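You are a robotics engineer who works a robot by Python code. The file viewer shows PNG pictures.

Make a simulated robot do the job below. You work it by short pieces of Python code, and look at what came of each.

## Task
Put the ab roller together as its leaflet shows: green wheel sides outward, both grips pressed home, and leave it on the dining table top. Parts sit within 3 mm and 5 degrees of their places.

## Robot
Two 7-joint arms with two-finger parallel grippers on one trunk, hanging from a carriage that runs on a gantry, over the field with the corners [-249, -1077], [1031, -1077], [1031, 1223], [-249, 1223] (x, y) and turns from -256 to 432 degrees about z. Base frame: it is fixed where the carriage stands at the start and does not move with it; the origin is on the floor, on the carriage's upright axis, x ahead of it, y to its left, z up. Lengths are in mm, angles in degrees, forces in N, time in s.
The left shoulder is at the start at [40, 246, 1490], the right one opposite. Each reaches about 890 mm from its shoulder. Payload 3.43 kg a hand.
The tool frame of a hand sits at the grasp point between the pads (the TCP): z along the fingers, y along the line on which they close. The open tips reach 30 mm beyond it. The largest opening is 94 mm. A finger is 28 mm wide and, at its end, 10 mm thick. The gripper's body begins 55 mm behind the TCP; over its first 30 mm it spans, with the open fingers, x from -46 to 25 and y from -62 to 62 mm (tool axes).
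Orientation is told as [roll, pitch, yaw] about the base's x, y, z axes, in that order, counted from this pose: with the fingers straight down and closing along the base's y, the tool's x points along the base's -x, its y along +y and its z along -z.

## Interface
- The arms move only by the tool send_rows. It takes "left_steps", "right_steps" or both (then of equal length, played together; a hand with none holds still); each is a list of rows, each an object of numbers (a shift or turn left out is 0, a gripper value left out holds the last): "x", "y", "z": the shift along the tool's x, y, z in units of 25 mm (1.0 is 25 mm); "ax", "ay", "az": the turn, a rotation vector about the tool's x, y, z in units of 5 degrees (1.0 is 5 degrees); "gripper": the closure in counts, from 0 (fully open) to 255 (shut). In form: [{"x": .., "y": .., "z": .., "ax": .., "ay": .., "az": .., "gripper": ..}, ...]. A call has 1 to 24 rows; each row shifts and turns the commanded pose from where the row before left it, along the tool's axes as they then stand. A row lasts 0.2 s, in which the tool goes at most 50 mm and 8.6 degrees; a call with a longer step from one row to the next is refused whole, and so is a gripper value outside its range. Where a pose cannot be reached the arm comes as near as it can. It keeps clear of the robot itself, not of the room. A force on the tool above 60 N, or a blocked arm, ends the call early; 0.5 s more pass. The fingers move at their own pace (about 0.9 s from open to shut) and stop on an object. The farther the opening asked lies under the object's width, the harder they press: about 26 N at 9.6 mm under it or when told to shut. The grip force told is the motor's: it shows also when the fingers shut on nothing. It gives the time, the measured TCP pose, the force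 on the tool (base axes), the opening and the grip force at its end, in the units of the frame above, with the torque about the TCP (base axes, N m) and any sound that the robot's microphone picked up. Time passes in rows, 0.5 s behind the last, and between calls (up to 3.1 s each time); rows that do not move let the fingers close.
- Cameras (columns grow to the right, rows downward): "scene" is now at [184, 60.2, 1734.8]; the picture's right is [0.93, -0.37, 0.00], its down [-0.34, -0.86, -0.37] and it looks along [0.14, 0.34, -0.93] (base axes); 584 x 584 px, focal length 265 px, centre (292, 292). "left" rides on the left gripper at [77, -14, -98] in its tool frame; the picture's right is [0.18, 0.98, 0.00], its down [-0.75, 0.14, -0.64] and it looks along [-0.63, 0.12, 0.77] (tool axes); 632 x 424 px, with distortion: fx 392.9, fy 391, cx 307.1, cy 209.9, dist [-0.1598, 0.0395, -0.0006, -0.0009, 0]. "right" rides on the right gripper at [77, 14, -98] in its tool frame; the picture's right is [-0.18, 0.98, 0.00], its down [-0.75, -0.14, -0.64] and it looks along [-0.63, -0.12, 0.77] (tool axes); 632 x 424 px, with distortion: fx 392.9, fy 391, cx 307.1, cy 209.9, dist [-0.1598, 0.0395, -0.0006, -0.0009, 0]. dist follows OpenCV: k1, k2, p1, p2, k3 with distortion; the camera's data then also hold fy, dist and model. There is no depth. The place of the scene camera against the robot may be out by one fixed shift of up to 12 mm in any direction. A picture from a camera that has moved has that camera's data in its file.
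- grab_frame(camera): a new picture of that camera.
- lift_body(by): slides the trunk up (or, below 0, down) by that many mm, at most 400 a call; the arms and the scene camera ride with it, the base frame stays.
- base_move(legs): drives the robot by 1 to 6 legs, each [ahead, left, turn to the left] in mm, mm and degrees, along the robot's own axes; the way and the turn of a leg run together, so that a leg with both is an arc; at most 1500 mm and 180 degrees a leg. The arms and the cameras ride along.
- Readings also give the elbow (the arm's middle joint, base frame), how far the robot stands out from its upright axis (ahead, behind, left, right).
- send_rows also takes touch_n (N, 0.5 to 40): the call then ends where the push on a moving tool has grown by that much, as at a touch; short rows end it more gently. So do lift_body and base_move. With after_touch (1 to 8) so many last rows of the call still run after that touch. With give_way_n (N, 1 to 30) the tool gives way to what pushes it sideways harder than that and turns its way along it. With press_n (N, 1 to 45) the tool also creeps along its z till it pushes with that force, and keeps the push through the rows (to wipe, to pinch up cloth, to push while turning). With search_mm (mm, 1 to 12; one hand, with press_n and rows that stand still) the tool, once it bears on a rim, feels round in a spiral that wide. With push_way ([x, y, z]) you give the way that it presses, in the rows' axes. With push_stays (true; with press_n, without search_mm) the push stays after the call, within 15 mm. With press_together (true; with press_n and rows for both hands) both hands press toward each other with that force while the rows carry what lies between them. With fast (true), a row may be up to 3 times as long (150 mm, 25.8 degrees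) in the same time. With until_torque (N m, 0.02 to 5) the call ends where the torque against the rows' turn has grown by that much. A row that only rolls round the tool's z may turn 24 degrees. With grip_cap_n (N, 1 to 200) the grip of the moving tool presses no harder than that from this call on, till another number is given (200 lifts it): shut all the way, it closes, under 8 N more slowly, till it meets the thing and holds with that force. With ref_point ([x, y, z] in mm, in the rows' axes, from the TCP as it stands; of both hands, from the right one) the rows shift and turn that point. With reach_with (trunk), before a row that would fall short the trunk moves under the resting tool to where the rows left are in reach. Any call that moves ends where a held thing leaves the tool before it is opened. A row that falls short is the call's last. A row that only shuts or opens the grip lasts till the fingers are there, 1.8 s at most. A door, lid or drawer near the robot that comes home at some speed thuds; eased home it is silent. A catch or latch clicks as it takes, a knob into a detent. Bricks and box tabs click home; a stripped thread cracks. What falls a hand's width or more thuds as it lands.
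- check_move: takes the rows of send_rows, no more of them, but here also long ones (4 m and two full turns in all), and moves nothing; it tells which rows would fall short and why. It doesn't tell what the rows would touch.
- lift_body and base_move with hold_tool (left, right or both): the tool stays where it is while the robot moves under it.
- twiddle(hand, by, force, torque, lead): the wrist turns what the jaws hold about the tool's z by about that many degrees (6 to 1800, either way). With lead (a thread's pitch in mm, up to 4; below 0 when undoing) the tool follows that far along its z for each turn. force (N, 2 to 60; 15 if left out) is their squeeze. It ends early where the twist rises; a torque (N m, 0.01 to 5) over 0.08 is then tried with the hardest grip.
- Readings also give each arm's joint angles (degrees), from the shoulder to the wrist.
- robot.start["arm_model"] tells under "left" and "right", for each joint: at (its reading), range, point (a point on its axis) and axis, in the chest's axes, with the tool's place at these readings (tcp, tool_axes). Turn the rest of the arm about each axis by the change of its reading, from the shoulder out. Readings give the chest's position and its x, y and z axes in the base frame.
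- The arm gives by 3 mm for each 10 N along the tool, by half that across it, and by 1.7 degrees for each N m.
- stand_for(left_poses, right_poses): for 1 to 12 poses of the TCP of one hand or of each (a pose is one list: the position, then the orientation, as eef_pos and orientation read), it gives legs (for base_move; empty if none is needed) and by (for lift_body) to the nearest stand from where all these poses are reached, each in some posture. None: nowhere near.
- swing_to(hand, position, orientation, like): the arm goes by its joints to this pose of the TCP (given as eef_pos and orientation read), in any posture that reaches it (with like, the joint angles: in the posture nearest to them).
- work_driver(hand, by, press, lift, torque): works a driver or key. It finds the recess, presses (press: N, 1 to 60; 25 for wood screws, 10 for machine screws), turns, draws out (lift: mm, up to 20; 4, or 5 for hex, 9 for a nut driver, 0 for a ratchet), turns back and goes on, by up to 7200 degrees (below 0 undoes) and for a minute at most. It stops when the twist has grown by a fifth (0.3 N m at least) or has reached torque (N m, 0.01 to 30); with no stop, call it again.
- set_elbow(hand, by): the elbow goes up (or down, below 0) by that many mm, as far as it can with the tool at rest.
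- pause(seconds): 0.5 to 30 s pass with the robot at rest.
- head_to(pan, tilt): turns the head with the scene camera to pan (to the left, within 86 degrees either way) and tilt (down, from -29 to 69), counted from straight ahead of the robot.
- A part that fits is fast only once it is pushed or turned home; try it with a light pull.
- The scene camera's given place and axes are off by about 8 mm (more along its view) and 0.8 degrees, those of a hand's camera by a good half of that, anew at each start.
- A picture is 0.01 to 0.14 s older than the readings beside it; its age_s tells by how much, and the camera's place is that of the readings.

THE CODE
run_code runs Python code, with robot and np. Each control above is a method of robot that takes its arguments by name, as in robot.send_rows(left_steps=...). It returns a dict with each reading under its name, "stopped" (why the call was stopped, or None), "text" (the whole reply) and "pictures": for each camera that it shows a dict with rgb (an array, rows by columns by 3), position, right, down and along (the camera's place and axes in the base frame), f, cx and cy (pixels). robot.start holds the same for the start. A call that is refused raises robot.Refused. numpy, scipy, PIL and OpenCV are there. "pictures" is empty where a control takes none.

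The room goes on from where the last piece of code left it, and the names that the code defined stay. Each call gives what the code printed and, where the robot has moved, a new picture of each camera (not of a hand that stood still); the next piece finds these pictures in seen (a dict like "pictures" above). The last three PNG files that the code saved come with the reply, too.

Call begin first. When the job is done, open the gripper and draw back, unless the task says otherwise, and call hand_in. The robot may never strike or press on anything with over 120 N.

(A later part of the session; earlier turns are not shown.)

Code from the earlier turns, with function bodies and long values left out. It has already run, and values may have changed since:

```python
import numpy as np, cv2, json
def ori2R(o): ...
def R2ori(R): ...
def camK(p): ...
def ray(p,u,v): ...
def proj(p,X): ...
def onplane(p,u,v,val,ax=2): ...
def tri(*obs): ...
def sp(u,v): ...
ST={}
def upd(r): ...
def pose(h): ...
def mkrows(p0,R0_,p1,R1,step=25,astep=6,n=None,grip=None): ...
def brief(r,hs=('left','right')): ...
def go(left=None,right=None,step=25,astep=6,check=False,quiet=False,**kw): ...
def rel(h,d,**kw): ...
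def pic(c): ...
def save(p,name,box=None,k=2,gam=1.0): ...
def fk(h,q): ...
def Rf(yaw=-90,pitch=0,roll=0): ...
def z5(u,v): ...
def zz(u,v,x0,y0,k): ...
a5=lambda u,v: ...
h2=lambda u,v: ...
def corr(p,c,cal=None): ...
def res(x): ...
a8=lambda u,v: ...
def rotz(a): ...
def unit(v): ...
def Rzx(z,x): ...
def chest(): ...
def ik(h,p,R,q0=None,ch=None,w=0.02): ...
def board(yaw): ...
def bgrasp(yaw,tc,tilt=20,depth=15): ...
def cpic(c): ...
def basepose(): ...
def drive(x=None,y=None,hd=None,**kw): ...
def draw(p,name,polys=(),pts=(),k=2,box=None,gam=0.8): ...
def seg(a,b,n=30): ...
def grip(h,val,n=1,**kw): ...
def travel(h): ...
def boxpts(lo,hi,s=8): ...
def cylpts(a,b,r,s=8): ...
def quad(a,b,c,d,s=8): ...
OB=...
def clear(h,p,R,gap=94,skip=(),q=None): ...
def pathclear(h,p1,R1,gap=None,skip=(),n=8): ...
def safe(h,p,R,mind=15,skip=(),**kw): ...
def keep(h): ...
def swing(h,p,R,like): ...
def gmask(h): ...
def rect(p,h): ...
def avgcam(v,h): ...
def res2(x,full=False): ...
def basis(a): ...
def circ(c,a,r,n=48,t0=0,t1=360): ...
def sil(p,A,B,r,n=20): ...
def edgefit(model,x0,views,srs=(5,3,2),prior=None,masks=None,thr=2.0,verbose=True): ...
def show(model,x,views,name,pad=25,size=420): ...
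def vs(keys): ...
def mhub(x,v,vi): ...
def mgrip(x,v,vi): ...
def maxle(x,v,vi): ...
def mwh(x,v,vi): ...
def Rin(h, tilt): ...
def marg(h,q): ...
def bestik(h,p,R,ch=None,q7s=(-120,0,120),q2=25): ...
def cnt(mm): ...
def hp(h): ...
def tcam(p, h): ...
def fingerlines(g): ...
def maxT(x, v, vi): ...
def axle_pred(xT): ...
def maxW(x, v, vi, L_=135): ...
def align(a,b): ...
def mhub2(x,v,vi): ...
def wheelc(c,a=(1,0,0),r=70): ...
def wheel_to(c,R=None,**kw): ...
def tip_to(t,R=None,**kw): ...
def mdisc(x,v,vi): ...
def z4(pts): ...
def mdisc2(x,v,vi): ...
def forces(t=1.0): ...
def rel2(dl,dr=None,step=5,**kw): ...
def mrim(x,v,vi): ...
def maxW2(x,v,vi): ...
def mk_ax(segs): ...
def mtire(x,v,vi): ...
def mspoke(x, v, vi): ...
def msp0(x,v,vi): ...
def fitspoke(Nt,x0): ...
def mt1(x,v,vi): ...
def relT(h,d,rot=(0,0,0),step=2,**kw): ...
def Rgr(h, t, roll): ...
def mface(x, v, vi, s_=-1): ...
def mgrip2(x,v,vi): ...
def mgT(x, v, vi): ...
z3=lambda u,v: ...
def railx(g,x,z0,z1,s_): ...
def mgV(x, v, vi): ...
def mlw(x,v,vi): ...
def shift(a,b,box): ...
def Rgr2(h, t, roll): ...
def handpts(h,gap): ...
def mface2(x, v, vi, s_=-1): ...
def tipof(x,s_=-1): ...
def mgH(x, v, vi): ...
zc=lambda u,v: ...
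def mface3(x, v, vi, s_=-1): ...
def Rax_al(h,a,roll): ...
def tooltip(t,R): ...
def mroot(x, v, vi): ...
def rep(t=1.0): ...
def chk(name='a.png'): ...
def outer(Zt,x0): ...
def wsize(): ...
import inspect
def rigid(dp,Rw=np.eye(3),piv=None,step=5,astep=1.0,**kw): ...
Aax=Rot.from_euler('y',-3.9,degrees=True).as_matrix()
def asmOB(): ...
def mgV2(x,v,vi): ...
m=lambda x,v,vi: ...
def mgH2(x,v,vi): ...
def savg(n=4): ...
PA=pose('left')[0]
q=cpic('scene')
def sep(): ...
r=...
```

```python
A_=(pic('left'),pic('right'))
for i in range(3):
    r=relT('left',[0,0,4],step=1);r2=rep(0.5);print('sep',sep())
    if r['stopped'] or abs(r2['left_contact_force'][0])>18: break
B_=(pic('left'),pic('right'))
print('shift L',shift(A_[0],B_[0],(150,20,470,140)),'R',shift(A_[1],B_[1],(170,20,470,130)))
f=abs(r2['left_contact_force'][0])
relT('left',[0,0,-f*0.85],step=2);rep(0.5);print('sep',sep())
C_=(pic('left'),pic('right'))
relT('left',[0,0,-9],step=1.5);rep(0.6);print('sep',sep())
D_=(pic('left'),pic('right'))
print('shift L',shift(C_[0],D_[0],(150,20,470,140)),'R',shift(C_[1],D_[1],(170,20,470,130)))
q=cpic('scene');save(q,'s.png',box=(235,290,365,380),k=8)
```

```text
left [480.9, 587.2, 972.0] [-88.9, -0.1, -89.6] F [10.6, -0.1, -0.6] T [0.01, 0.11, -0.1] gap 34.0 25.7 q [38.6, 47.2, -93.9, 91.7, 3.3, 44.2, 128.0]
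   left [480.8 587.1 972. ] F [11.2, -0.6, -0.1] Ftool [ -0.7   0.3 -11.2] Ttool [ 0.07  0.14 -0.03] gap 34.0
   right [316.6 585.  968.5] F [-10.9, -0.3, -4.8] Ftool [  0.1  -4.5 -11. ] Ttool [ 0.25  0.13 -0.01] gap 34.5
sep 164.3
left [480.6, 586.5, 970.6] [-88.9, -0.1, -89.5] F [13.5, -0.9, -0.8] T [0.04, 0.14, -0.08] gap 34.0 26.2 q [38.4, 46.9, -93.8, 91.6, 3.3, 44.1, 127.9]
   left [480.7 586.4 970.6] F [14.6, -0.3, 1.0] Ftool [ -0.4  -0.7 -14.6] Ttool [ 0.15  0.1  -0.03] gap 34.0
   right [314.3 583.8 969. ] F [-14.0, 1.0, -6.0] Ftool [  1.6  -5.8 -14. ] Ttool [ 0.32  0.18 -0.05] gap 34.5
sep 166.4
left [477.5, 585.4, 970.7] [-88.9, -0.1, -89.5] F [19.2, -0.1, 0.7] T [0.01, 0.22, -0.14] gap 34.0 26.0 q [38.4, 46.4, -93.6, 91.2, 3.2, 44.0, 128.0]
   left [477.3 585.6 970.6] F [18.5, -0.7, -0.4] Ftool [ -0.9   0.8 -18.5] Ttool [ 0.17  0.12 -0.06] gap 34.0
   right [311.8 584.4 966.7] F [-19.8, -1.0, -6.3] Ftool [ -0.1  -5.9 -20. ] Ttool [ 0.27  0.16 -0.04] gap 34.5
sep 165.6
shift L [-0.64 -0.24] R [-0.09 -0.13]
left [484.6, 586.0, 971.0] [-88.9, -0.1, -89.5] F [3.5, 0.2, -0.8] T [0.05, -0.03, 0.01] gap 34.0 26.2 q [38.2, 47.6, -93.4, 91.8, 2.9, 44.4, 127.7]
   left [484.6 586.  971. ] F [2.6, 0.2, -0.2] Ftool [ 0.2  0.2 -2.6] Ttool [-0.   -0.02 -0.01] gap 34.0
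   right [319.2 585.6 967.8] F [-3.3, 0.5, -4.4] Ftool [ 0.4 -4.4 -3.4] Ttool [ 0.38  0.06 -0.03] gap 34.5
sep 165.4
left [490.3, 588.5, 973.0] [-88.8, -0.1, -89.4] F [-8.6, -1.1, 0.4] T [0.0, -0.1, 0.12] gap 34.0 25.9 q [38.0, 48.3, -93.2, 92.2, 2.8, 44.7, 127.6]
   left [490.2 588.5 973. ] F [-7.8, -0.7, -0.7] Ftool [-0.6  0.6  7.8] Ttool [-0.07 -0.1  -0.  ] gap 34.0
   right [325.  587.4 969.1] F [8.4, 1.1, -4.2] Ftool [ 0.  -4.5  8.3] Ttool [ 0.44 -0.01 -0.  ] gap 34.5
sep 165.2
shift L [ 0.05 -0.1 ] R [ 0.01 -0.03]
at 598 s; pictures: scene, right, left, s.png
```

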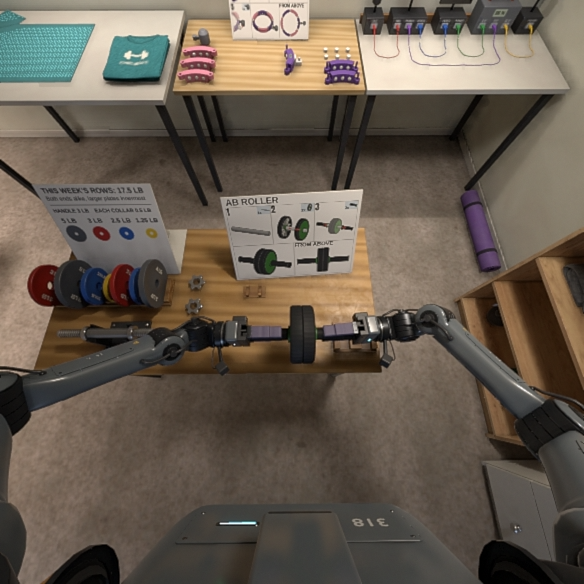

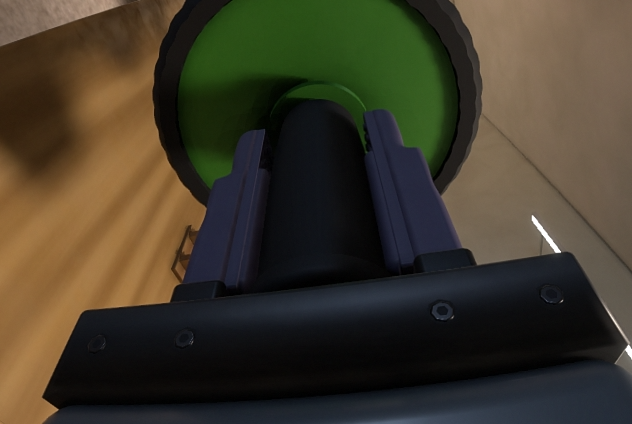

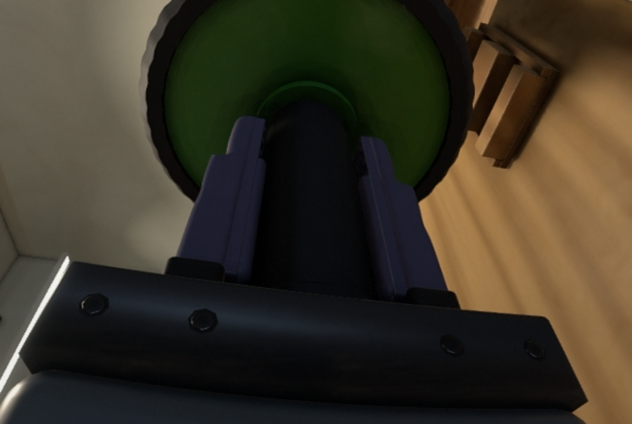

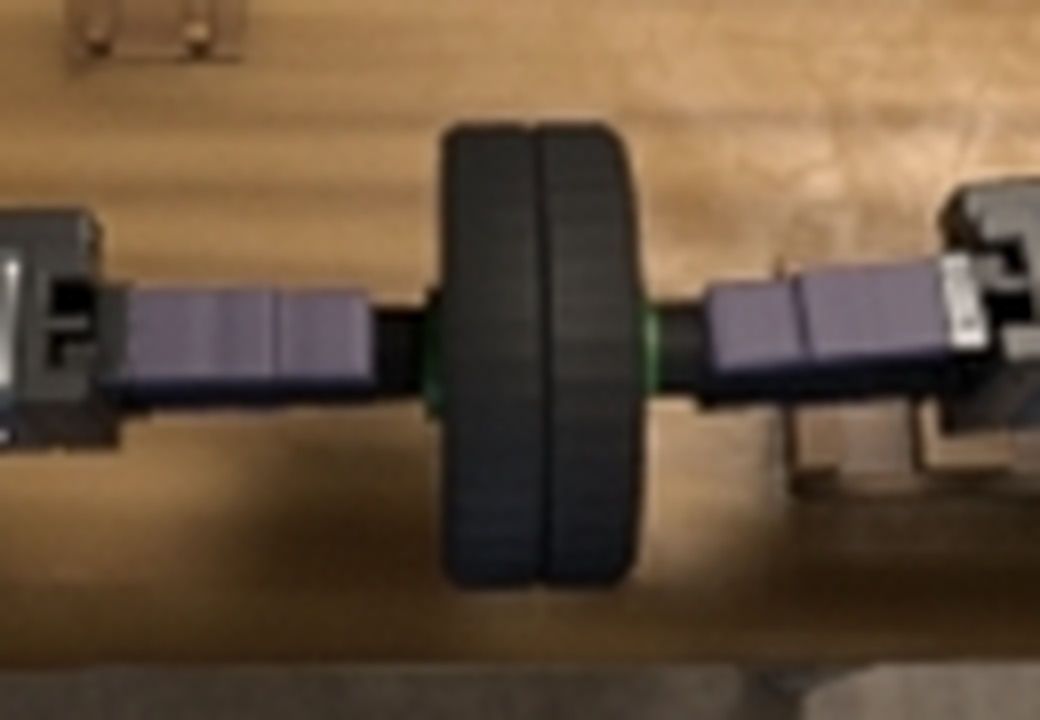

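```python
relT('left',[0,0,6.5],step=1.5);rep(0.5)
E0=pic('right')
grip('left',cnt(45),n=2);grip('left',cnt(62),n=2)
r=safe('left',pose('left')[0]-pose('left')[1][:,2]*105,pose('left')[1],skip=('wA',),step=6,touch_n=3)
rep(0.6)
print(shift(E0,pic('right'),(170,20,470,130)))
q=cpic('scene');save(q,'s.png',box=(220,290,370,380),k=7)
for pit in (0,-15,-30,-45):
    R=Rf(-90,pit)
    print(pit,R[:,2].round(2),[ik('left',np.array([440,500,z])-R[:,2]*68,R)[:2] for z in(900,835)])
print(ik('right',[357,500,898],pose('right')[1])[:2])
```

```text
left [487.1, 588.0, 971.1] [-88.9, -0.1, -89.4] F [-0.9, -1.9, -0.9] T [0.05, -0.01, 0.09] gap 34.0 25.6 q [37.8, 47.9, -93.0, 92.1, 2.7, 44.4, 127.5]
   left [487.  588.  971.1] F [-1.0, -1.0, -0.5] Ftool [-1.   0.5  1. ] Ttool [-0.05 -0.12 -0.03] gap 34.0
   right [321.1 586.3 969. ] F [0.8, 2.1, -4.5] Ftool [ 1.6 -4.7  0.8] Ttool [ 0.35  0.11 -0.01] gap 34.5
left [486.4, 587.4, 970.8] [-88.9, 0.0, -89.4] F [1.2, -0.1, 0.8] T [-0.01, 0.0, -0.01] gap 44.9 0.0 q [37.8, 48.0, -93.0, 92.1, 2.7, 44.5, 127.5]
left [486.9, 587.8, 971.7] [-88.9, 0.0, -89.4] F [0.2, 0.0, 0.0] T [0.02, 0.01, 0.0] gap 62.1 0.0 q [37.8, 47.8, -93.0, 92.0, 2.7, 44.4, 127.5]
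clear {('bar', 'body'): 36}
every row is in reach
left [590.1, 587.6, 975.0] [-88.9, 0.0, -89.4] F [1.3, -0.6, 0.2] T [-0.01, 0.0, 0.0] gap 62.1 0.1 q [37.9, 57.9, -93.1, 89.8, 2.8, 56.6, 127.7]
   left [590.  587.5 975. ] F [-0.2, -0.3, -0.4] Ftool [-0.3  0.4  0.2] Ttool [ 0.   -0.01  0.01] gap 62.1
   right [320.6 584.7 969.1] F [0.3, 0.2, -4.8] Ftool [-0.3 -4.8  0.2] Ttool [ 0.48 -0.01  0.02] gap 34.5
[-0.08 -0.02]
0 [ 0.  0. -1.] [(array([  85.,    6., -116.,   86.,  -63.,   -3.,  170.]), 0.0), (array([  78.,    4., -118.,   77.,  -59.,   -6.,  164.]), 0.0)]
-15 [ 0.   -0.26 -0.97] [(array([ 68.,  13., -96.,  95., -78., -37., 170.]), 0.0), (array([  72.,    9., -114.,   89.,  -60.,  -32.,  168.]), 0.0)]
-30 [ 0.   -0.5  -0.87] [(array([ 21.,  20., -62., 108., -24., -86.,  88.]), 0.0), (array([ 37.,  21., -81.,  97., -39., -74., 120.]), 0.0)]
-45 [ 0.   -0.71 -0.71] [(array([  53.,   23., -107.,  109.,  -10.,  -85.,  115.]), 0.0), (array([  54.,   17., -118.,   98.,   -1.,  -79.,  118.]), 0.0)]
(array([ 40.,  22., -80.,  41., -41.,  72., 100.]), 0.0)
at 608 s; pictures: scene, right, left, s.png
```

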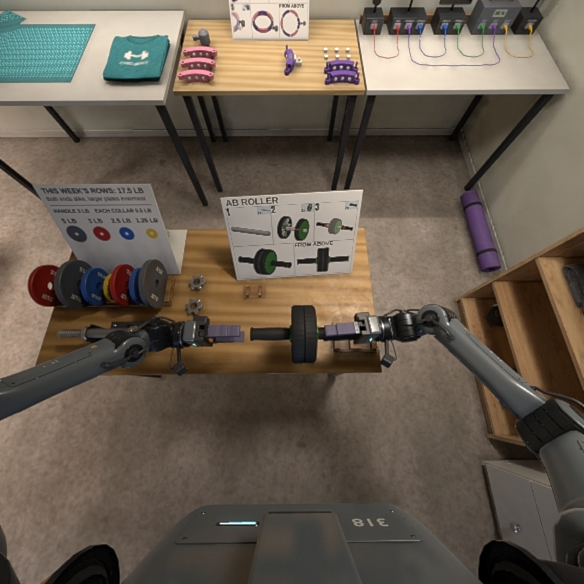

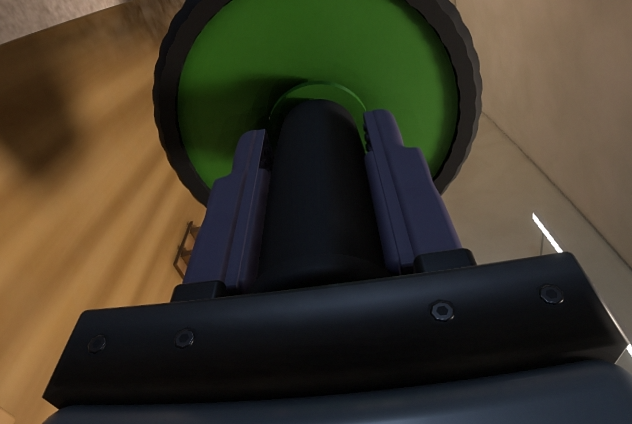

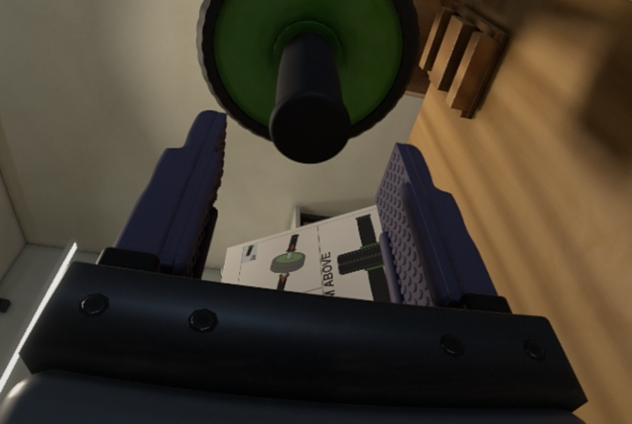

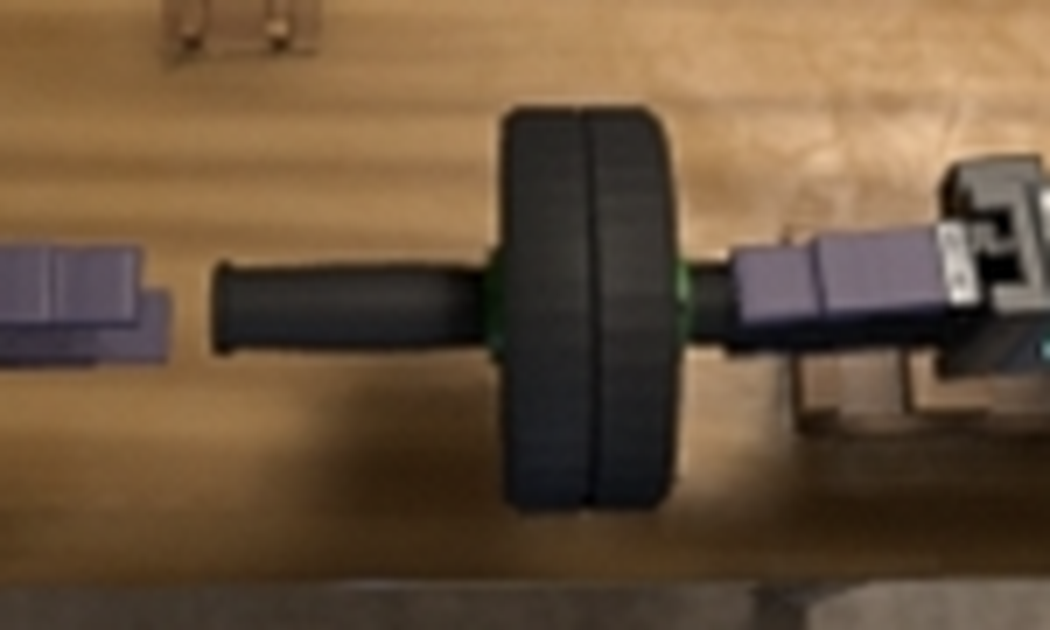

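```python
c,Rc=chest()
tl=np.radians(-2.5)
adS=unit([np.cos(tl),0,np.sin(tl)])
RS=Rax_al('right',adS,90)@Aax.T
cen=np.array([440,470,836.]);pS=cen-adS*83
print(pS,RS.round(2))
for d in ([0,0,0],[0,-100,0],[0,-115,-50],[-40,-115,0],[-40,-115,-50]):
    q,e,pts=ik('right',pS,RS,ch=(c+d,Rc));print(d,q,e,pts[3].round(),pts[4].round(),pts[5].round())
print({k:round(v) for k,v in clear('right',pS,RS,gap=62,skip=('wA',)).items()})
print({k:round(v) for k,v in clear('right',pS-RS[:,2]*95,RS,gap=62,skip=('wA',)).items()})
print({k:round(v) for k,v in clear('right',pS-RS[:,2]*95+[0,0,25],RS,gap=62,skip=('wA',)).items()})
print(ik('right',pS-RS[:,2]*100,RS,ch=(c+[-40,-115,0],Rc))[:2])
```

```text
[357.08 470.   839.62] [[-0.07  0.04  1.  ]
 [ 1.    0.    0.07]
 [ 0.    1.   -0.04]]
[0, 0, 0] [ 39.   7. -95.  10.  -0.  85. 128.] 9.3 [ 176.  690. 1141.] [163. 513. 919.] [168. 465. 857.]
[0, -100, 0] [ 32.  24. -78.  43. -42.  65.  88.] 0.0 [  76.  628. 1135.] [139. 452. 920.] [168. 457. 848.]
[0, -115, -50] [ 23.  32. -59.  63. -53.  51.  85.] 0.0 [  29.  655. 1084.] [121. 449. 910.] [168. 457. 848.]
[-40, -115, 0] [ 28.  22. -72.  47. -44.  58.  86.] 0.0 [  47.  625. 1124.] [130. 449. 916.] [168. 457. 848.]
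[-40, -115, -50] [ 22.  28. -58.  63. -51.  46.  87.] 0.0 [  10.  654. 1074.] [117. 450. 907.] [168. 457. 848.]
{('table', 'fing'): 27, ('table', 'body'): 18, ('rack', 'fing'): 34, ('rack', 'body'): 14, ('rack', 'cam'): 40}
{('table', 'fing'): 31, ('table', 'body'): 22, ('rack', 'fing'): 35, ('rack', 'body'): 25, ('rack', 'cam'): 44}
{('table', 'fing'): 56, ('table', 'body'): 47, ('rack', 'fing'): 42, ('rack', 'body'): 29}
(array([ 32.,  30., -81.,  46., -42.,  70.,  87.]), 0.0)
at 608 s; pictures: none, as the robot has not moved
```

```python
def asmOB2():
    pr,Rr=pose('right');a=Rr@Aax[:,2]
    OB['wA']=np.vstack([cylpts(pr+a*53,pr+a*113,73),cylpts(pr+a*113,pr+a*220,18)])
asmOB2()
r=safe('left',[650,640,1060],Rgr('left',25,90),step=12,astep=3,mind=12)
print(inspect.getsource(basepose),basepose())
print(ST['left_elbow'],ST['right_elbow'])
```

```text
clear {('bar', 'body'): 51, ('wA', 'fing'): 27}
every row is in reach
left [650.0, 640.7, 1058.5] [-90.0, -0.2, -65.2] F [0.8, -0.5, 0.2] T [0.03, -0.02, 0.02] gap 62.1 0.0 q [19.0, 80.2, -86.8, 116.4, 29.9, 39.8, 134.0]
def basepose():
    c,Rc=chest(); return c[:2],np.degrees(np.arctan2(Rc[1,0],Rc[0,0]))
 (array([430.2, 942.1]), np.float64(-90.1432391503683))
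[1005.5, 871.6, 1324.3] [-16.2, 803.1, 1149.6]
at 610 s; pictures: scene, left
```

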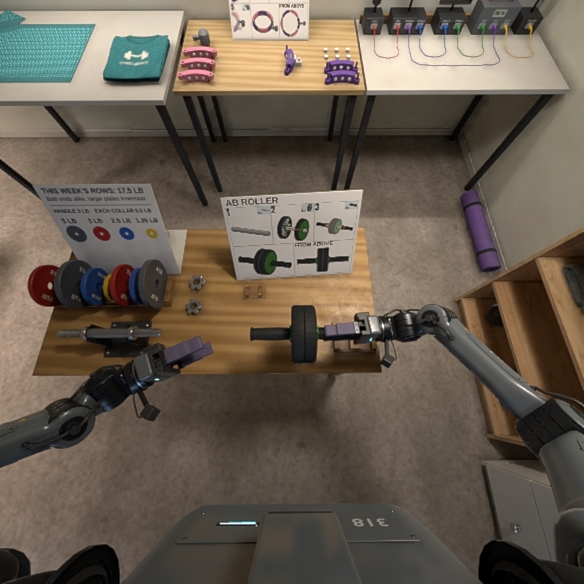

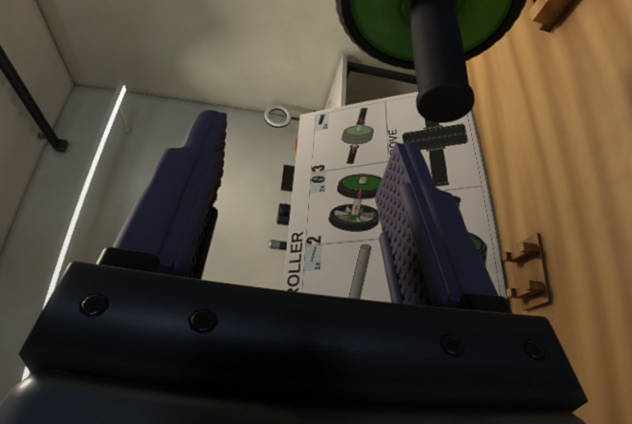

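```python
r=upd(robot.base_move(legs=[[115,0,0]],touch_n=10));brief(r);print(basepose())
print(shift(E0,pic('right'),(230,60,400,130)))
cen=np.array([440,468,836.]);pS=cen-adS*83
r=safe('right',pS+[0,0,45],RS,skip=('wA',),step=5,astep=0.5,mind=12)
rep(0.6);print(ST['right_elbow'])
save(pic('right'),'r.png',k=1.5,gam=0.7)
q=cpic('scene');save(q,'s.png',box=(200,220,440,400),k=5)
```

```text
left [648.8, 524.8, 1059.3] [-90.0, -0.2, -65.2] F [0.1, 0.0, -0.2] T [0.04, 0.0, -0.01] gap 62.1 0.1 q [19.0, 80.2, -86.8, 116.4, 29.9, 39.9, 134.1]
right [318.8, 469.9, 968.8] [92.2, 5.3, -85.5] F [0.2, 0.2, -4.8] T [-0.01, 0.44, -0.02] gap 34.5 26.0 q [17.2, 40.1, -47.0, 78.7, -57.6, 50.2, 96.0]
(array([429.7, 827. ]), np.float64(-90.13750960681335))
[0.23 0.95]
clear {('rack', 'body'): 36}
every row is in reach
right [358.5, 467.9, 884.2] [87.3, 0.3, -86.2] F [0.2, -0.7, -5.0] T [0.0, 0.4, 0.02] gap 34.5 26.5 q [23.6, 30.4, -59.5, 60.6, -53.8, 50.8, 84.0]
   left [ 648.8  524.9 1059.3] F [-0.3, 0.2, -0.3] Ftool [0.3 0.3 0.2] Ttool [-0.    0.02 -0.03] gap 62.1
   right [357.1 467.5 885.1] F [0.1, -0.6, -6.0] Ftool [-0.6 -6.   0.3] Ttool [ 0.43  0.01 -0.  ] gap 34.5
[34.4, 650.1, 1130.8]
at 619 s; pictures: scene, right, left, r.png, s.png
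```

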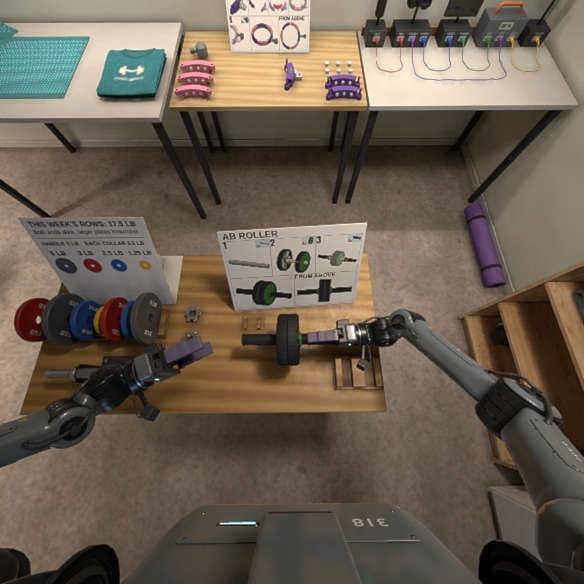

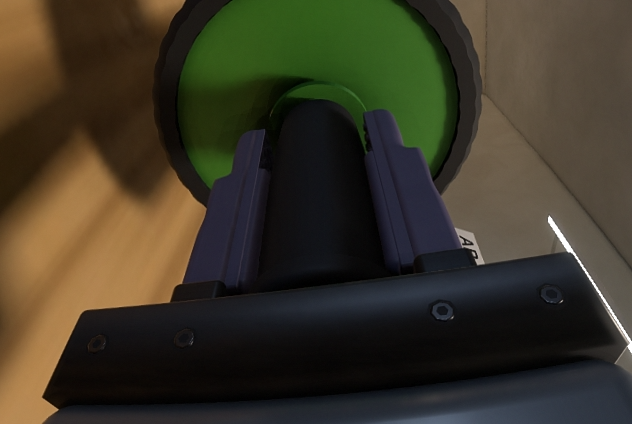

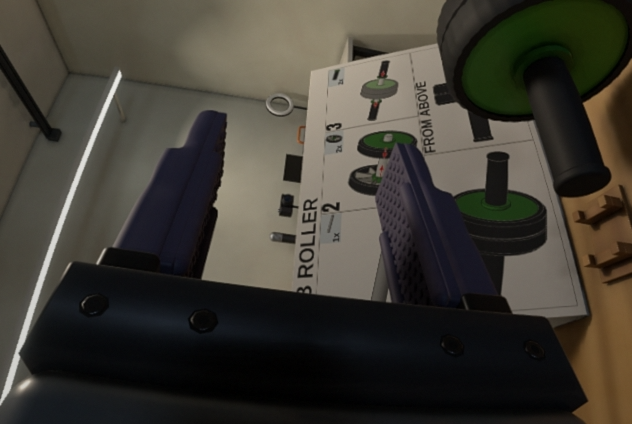

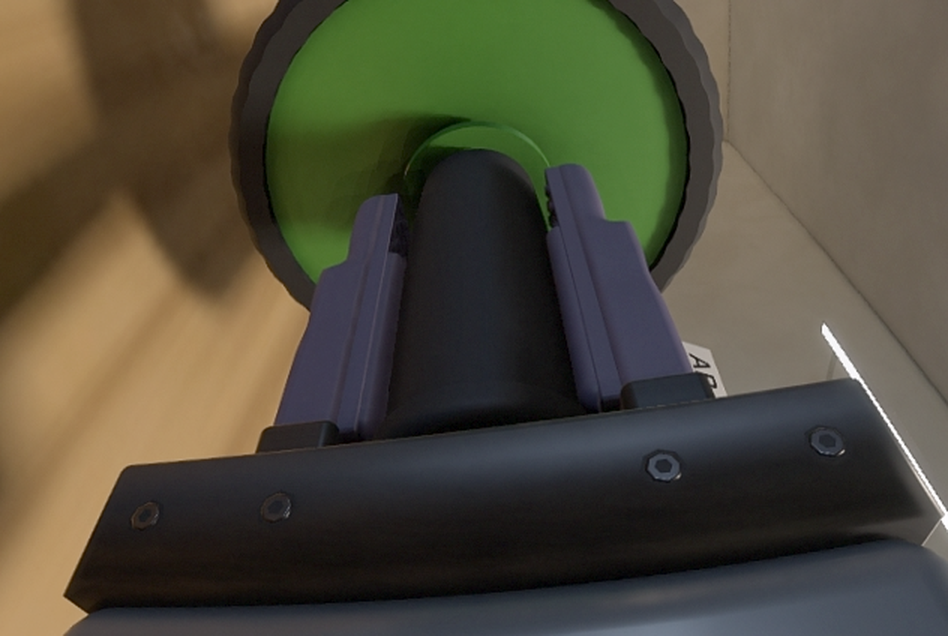

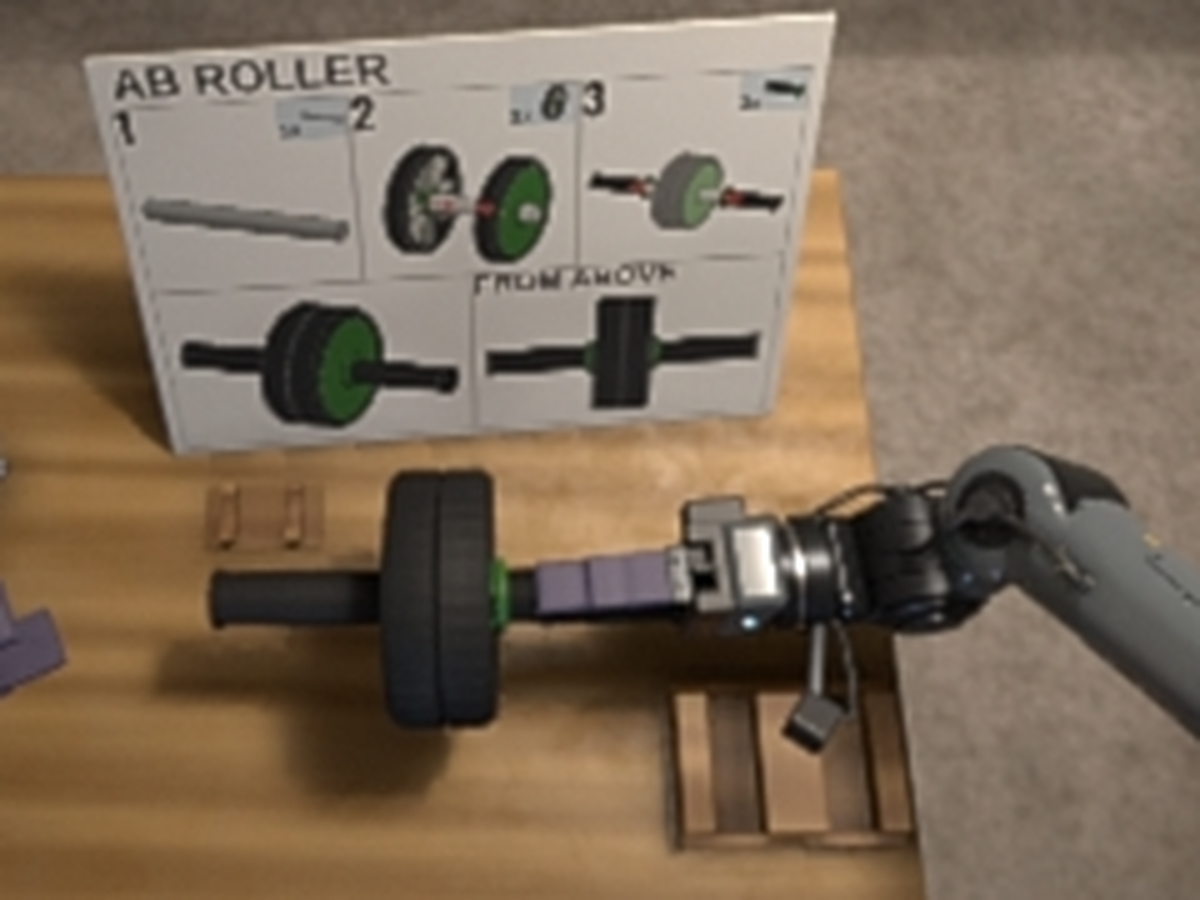

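```python
r=rel('right',[0,0,-30],step=3,touch_n=2.5)
if not r['stopped']: r=rel('right',[0,0,-24],step=1,touch_n=2.5)
rep(0.8)
save(pic('left'),'l.png',box=(400,0,632,260),k=3.5,gam=0.7)
```

```text
right [356.5, 468.7, 855.6] [87.3, 0.3, -86.2] F [0.1, 0.0, -5.0] T [-0.02, 0.42, 0.01] gap 34.5 26.3 q [27.3, 26.1, -66.8, 49.7, -52.8, 57.3, 80.4]
Traceback (most recent call last):
  File "code133", line 2, in <module>
    if not r['stopped']: r=rel('right',[0,0,-24],step=1,touch_n=2.5)
                           ~~~^^^^^^^^^^^^^^^^^^^^^^^^^^^^^^^^^^^^^^
  File "code5", line 36, in rel
    r=upd(robot.send_rows(**{h+'_steps':[dict(x=float(d[0]),y=float(d[1]),z=float(d[2]))]*n},**kw)); brief(r,[h]); return r
          ~~~~~~~~~~~~~~~^^^^^^^^^^^^^^^^^^^^^^^^^^^^^^^^^^^^^^^^^^^^^^^^^^^^^^^^^^^^^^^^^^^^^^^^^
Refused: the rows must be a list of 1 to 24 entries
at 621 s; pictures: scene, right
```

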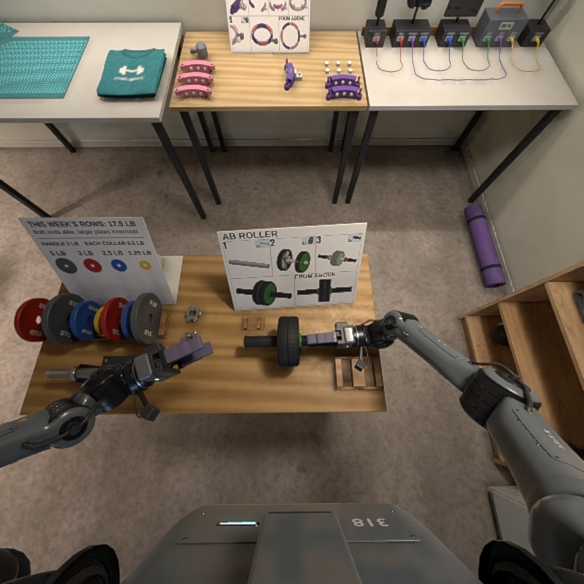

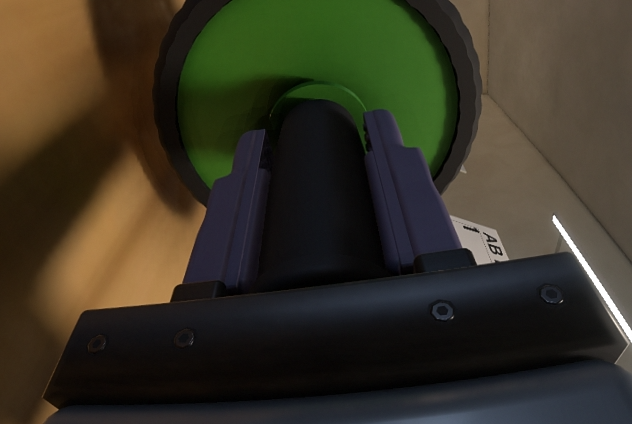

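```python
r=rel('right',[0,0,-23],step=1,touch_n=2.5)
rep(0.8)
save(pic('left'),'l.png',box=(400,0,632,260),k=3.5,gam=0.7)
```

```text
right [356.1, 466.2, 840.9] [87.8, 0.3, -86.3] F [-0.1, -0.8, -3.6] T [-0.02, 0.16, -0.01] gap 34.5 26.0 q [29.6, 23.1, -72.3, 42.6, -51.0, 62.9, 79.5]
  !! stopped in row 18 (right hand): the force on the tool changed by as much as was asked; the commanded pose now lies on the row's line, as far along as the tool got ["stopped in row 18 (right hand): the force on the tool changed by as much as was asked; the commanded pose now lies on the row's line, as far along as the tool got"]
   left [ 648.8  524.8 1059.3] F [0.3, 0.1, 0.3] Ftool [-0.  -0.3 -0.3] Ttool [-0.01  0.02 -0.  ] gap 62.1
   right [356.  466.2 840.9] F [-0.2, -1.2, -3.1] Ftool [-1.2 -3.1 -0.2] Ttool [0.16 0.01 0.03] gap 34.5
at 626 s; pictures: scene, right, l.png
```

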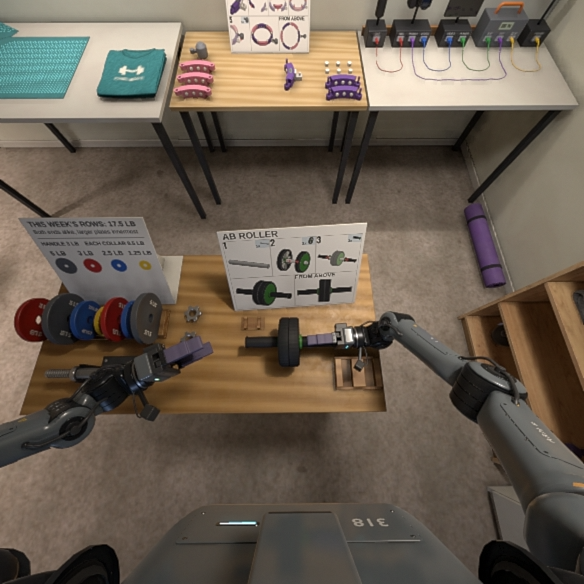

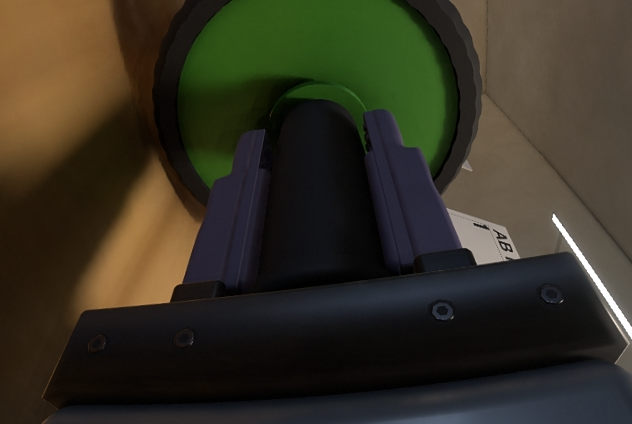

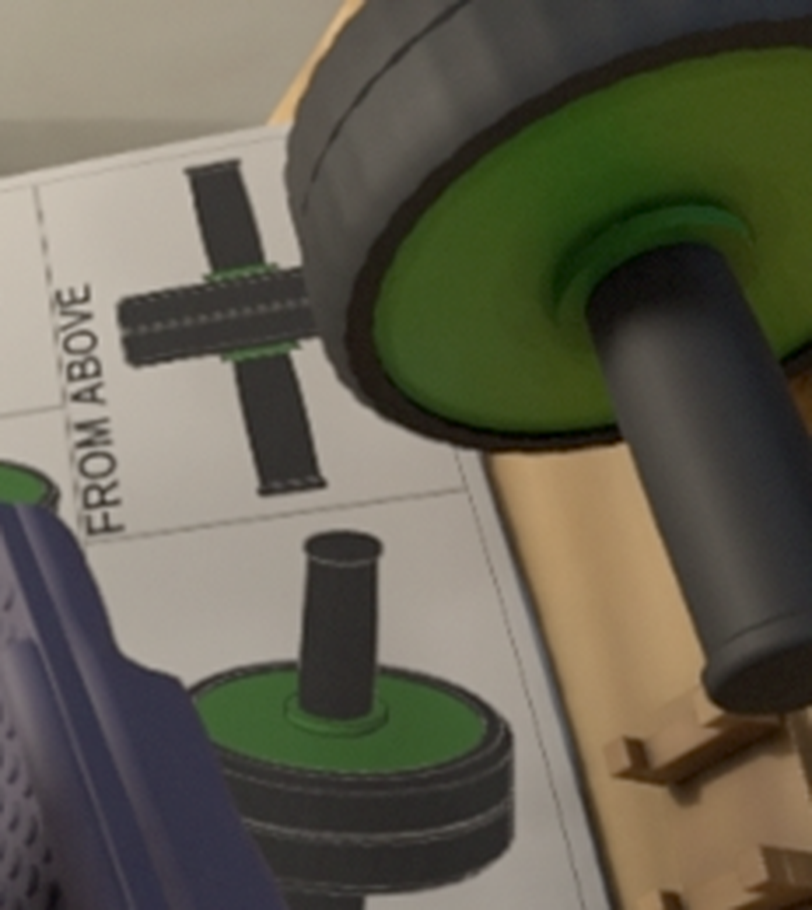

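```python
rel('right',[0,0,-2],step=0.7);rep(0.6)
L0=pic('left')
r=upd(robot.send_rows(right_steps=[{'gripper':int(cnt(g_))} for g_ in (33,34,35,36,37,38,39,40,42,44,46,48,50,53,56,60)]));brief(r,['right'])
L1=pic('left');rep(1.0);L2=pic('left');robot.pause(seconds=1.0);L3=pic('left')
bx=(480,10,632,150)
print(shift(L0,L1,bx),shift(L1,L2,bx),shift(L2,L3,bx))
save(pic('right'),'r.png',k=1.5,gam=0.7)
```

```text
right [357.0, 468.8, 839.4] [88.4, 0.3, -86.3] F [-2.5, -0.9, 0.8] T [-0.02, -0.15, 0.0] gap 34.5 26.2 q [30.0, 22.4, -73.5, 41.4, -50.5, 64.5, 79.4]
   left [ 648.5  524.6 1059.2] F [0.0, -0.1, 0.4] Ftool [-0.1 -0.4  0. ] Ttool [-0.03  0.01  0.01] gap 62.1
   right [357.1 468.8 839.3] F [-1.9, 0.1, 1.9] Ftool [ 0.2  1.8 -1.9] Ttool [-0.16  0.02 -0.02] gap 34.5
right [356.5, 466.9, 838.0] [88.9, 0.3, -86.2] F [0.3, -0.2, -0.3] T [0.0, 0.01, -0.02] gap 60.4 0.0 q [30.2, 22.0, -74.1, 40.4, -50.2, 65.5, 79.4]
   left [ 648.7  524.7 1059.3] F [0.4, -0.6, 0.2] Ftool [-0.7 -0.2 -0.1] Ttool [-0.01 -0.02  0.  ] gap 62.1
   right [356.5 466.9 837.9] F [-0.2, -0.4, -0.2] Ftool [-0.4 -0.2 -0.2] Ttool [-0.06 -0.   -0.02] gap 60.4
[ 0.03 -1.43] [ 0.05 -0.16] [ 0.1  -0.13]
at 635 s; pictures: scene, right, r.png
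```

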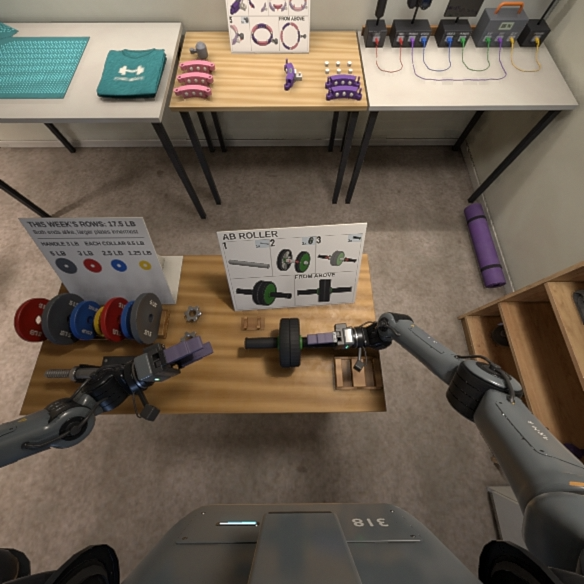

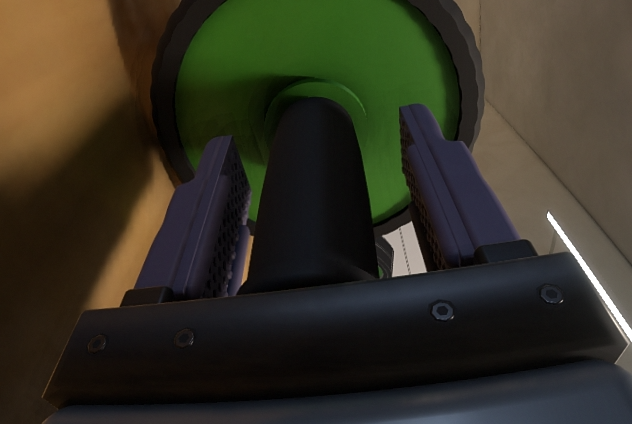

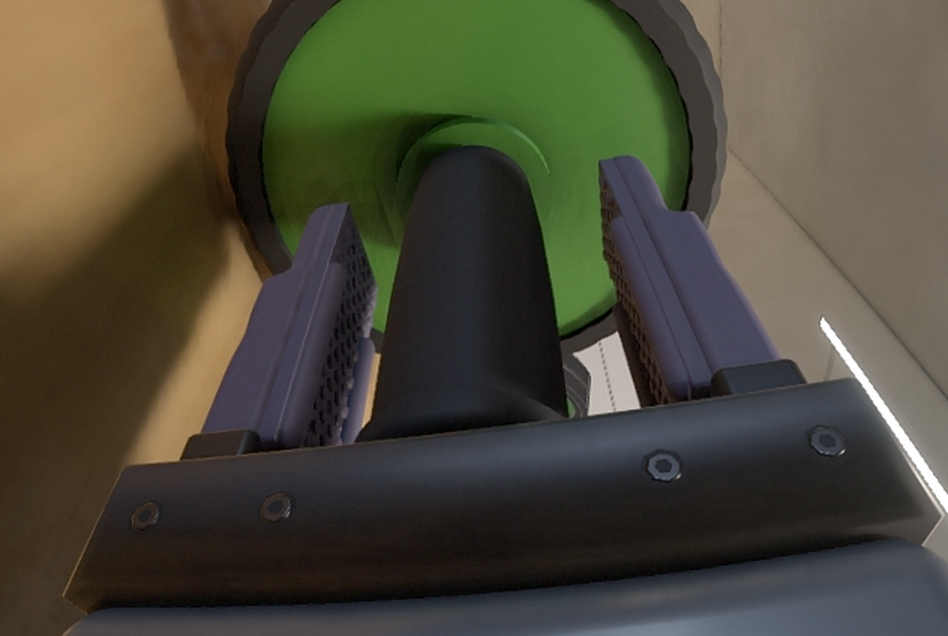

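```python
Ra=pic('right');La=pic('left')
for i in range(4):
    robot.pause(seconds=2.5);Rb=pic('right');Lb=pic('left')
    print(shift(La,Lb,bx),shift(Ra,Rb,(170,10,470,100)))
```

```text
[ 0.34 -0.33] [-0.09 -1.28]
[ 0.75 -0.82] [-0.23 -3.22]
[ 0.84 -0.89] [-0.26 -3.6 ]
[ 0.88 -0.95] [-0.25 -3.91]
at 645 s; pictures: scene
```

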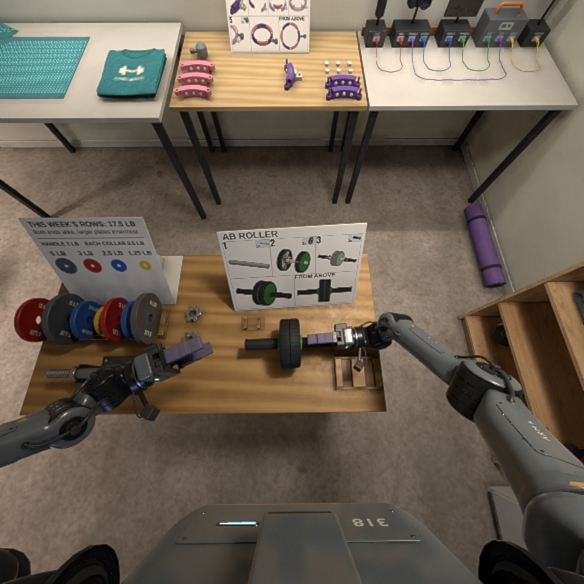

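```python
for i in range(5):
    robot.pause(seconds=4);Rb=pic('right');Lb=pic('left')
    print(shift(La,Lb,bx),shift(Ra,Rb,(170,10,470,100)))
rep(0.5)
save(Rb,'r.png',k=1.5,gam=0.7)
```

```text
[ 1.02 -1.07] [-0.17 -4.43]
[ 1.21 -1.29] [-0.25 -5.12]
[ 1.53 -1.78] [-0.33 -6.25]
[ 2.11 -2.55] [-0.67 -8.72]
[ 2.13 -2.52] [-0.66 -8.69]
   left [ 648.7  524.6 1059.3] F [-0.8, 0.0, -0.6] Ftool [0.3 0.6 0.7] Ttool [0.02 0.01 0.  ] gap 62.1
   right [356.6 466.9 838. ] F [-0.5, -0.7, 0.1] Ftool [-0.7  0.1 -0.5] Ttool [-0.01 -0.   -0.03] gap 60.4
at 665 s; pictures: scene, r.png
```

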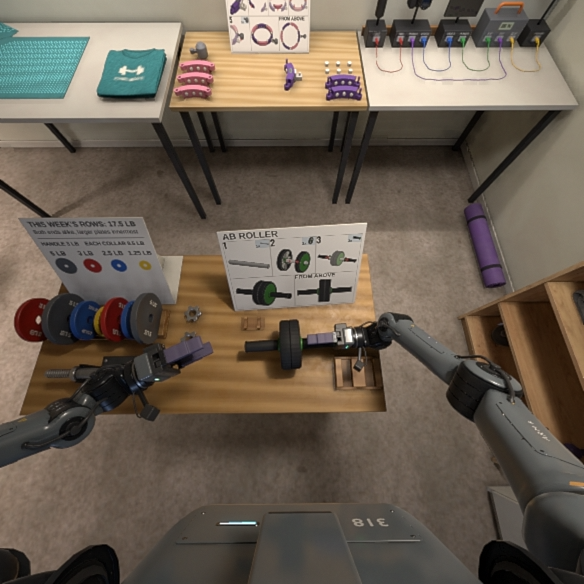

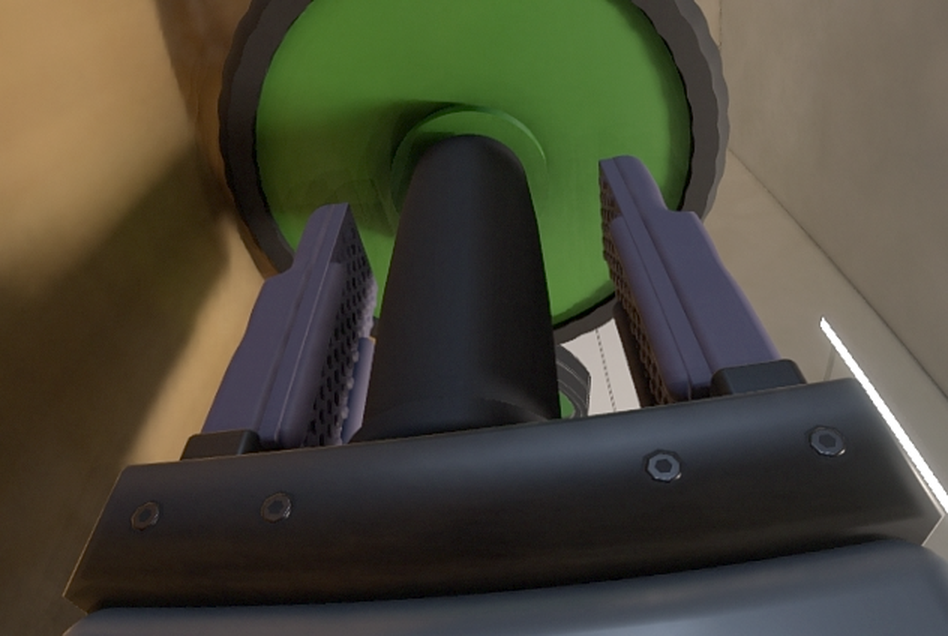

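```python
grip('right',cnt(72),n=3)
La=pic('left')
p,R=pose('right')
r=safe('right',p-R[:,2]*105+[0,0,2],R,skip=('wA',),step=5,touch_n=2.5,mind=10)
print(shift(La,pic('left'),bx))
save(pic('right'),'r.png',k=1.5,gam=0.7)
q=cpic('scene');save(q,'s.png',box=(200,280,440,420),k=5)
```

```text
right [356.5, 466.9, 838.0] [88.8, 0.3, -86.2] F [-0.2, -0.1, -0.5] T [0.05, 0.01, 0.0] gap 72.4 0.2 q [30.2, 22.0, -74.1, 40.4, -50.2, 65.5, 79.4]
clear {('table', 'fing'): 20, ('table', 'body'): 16, ('rack', 'fing'): 33, ('rack', 'body'): 13, ('rack', 'cam'): 38}
every row is in reach
right [252.0, 461.5, 843.8] [87.3, -0.1, -86.3] F [-0.4, 0.1, 0.4] T [0.0, 0.01, 0.01] gap 72.4 0.0 q [35.2, 29.4, -85.3, 37.3, -49.5, 78.4, 78.4]
[ 0.04 -0.02]
at 672 s; pictures: scene, right, r.png, s.png
```

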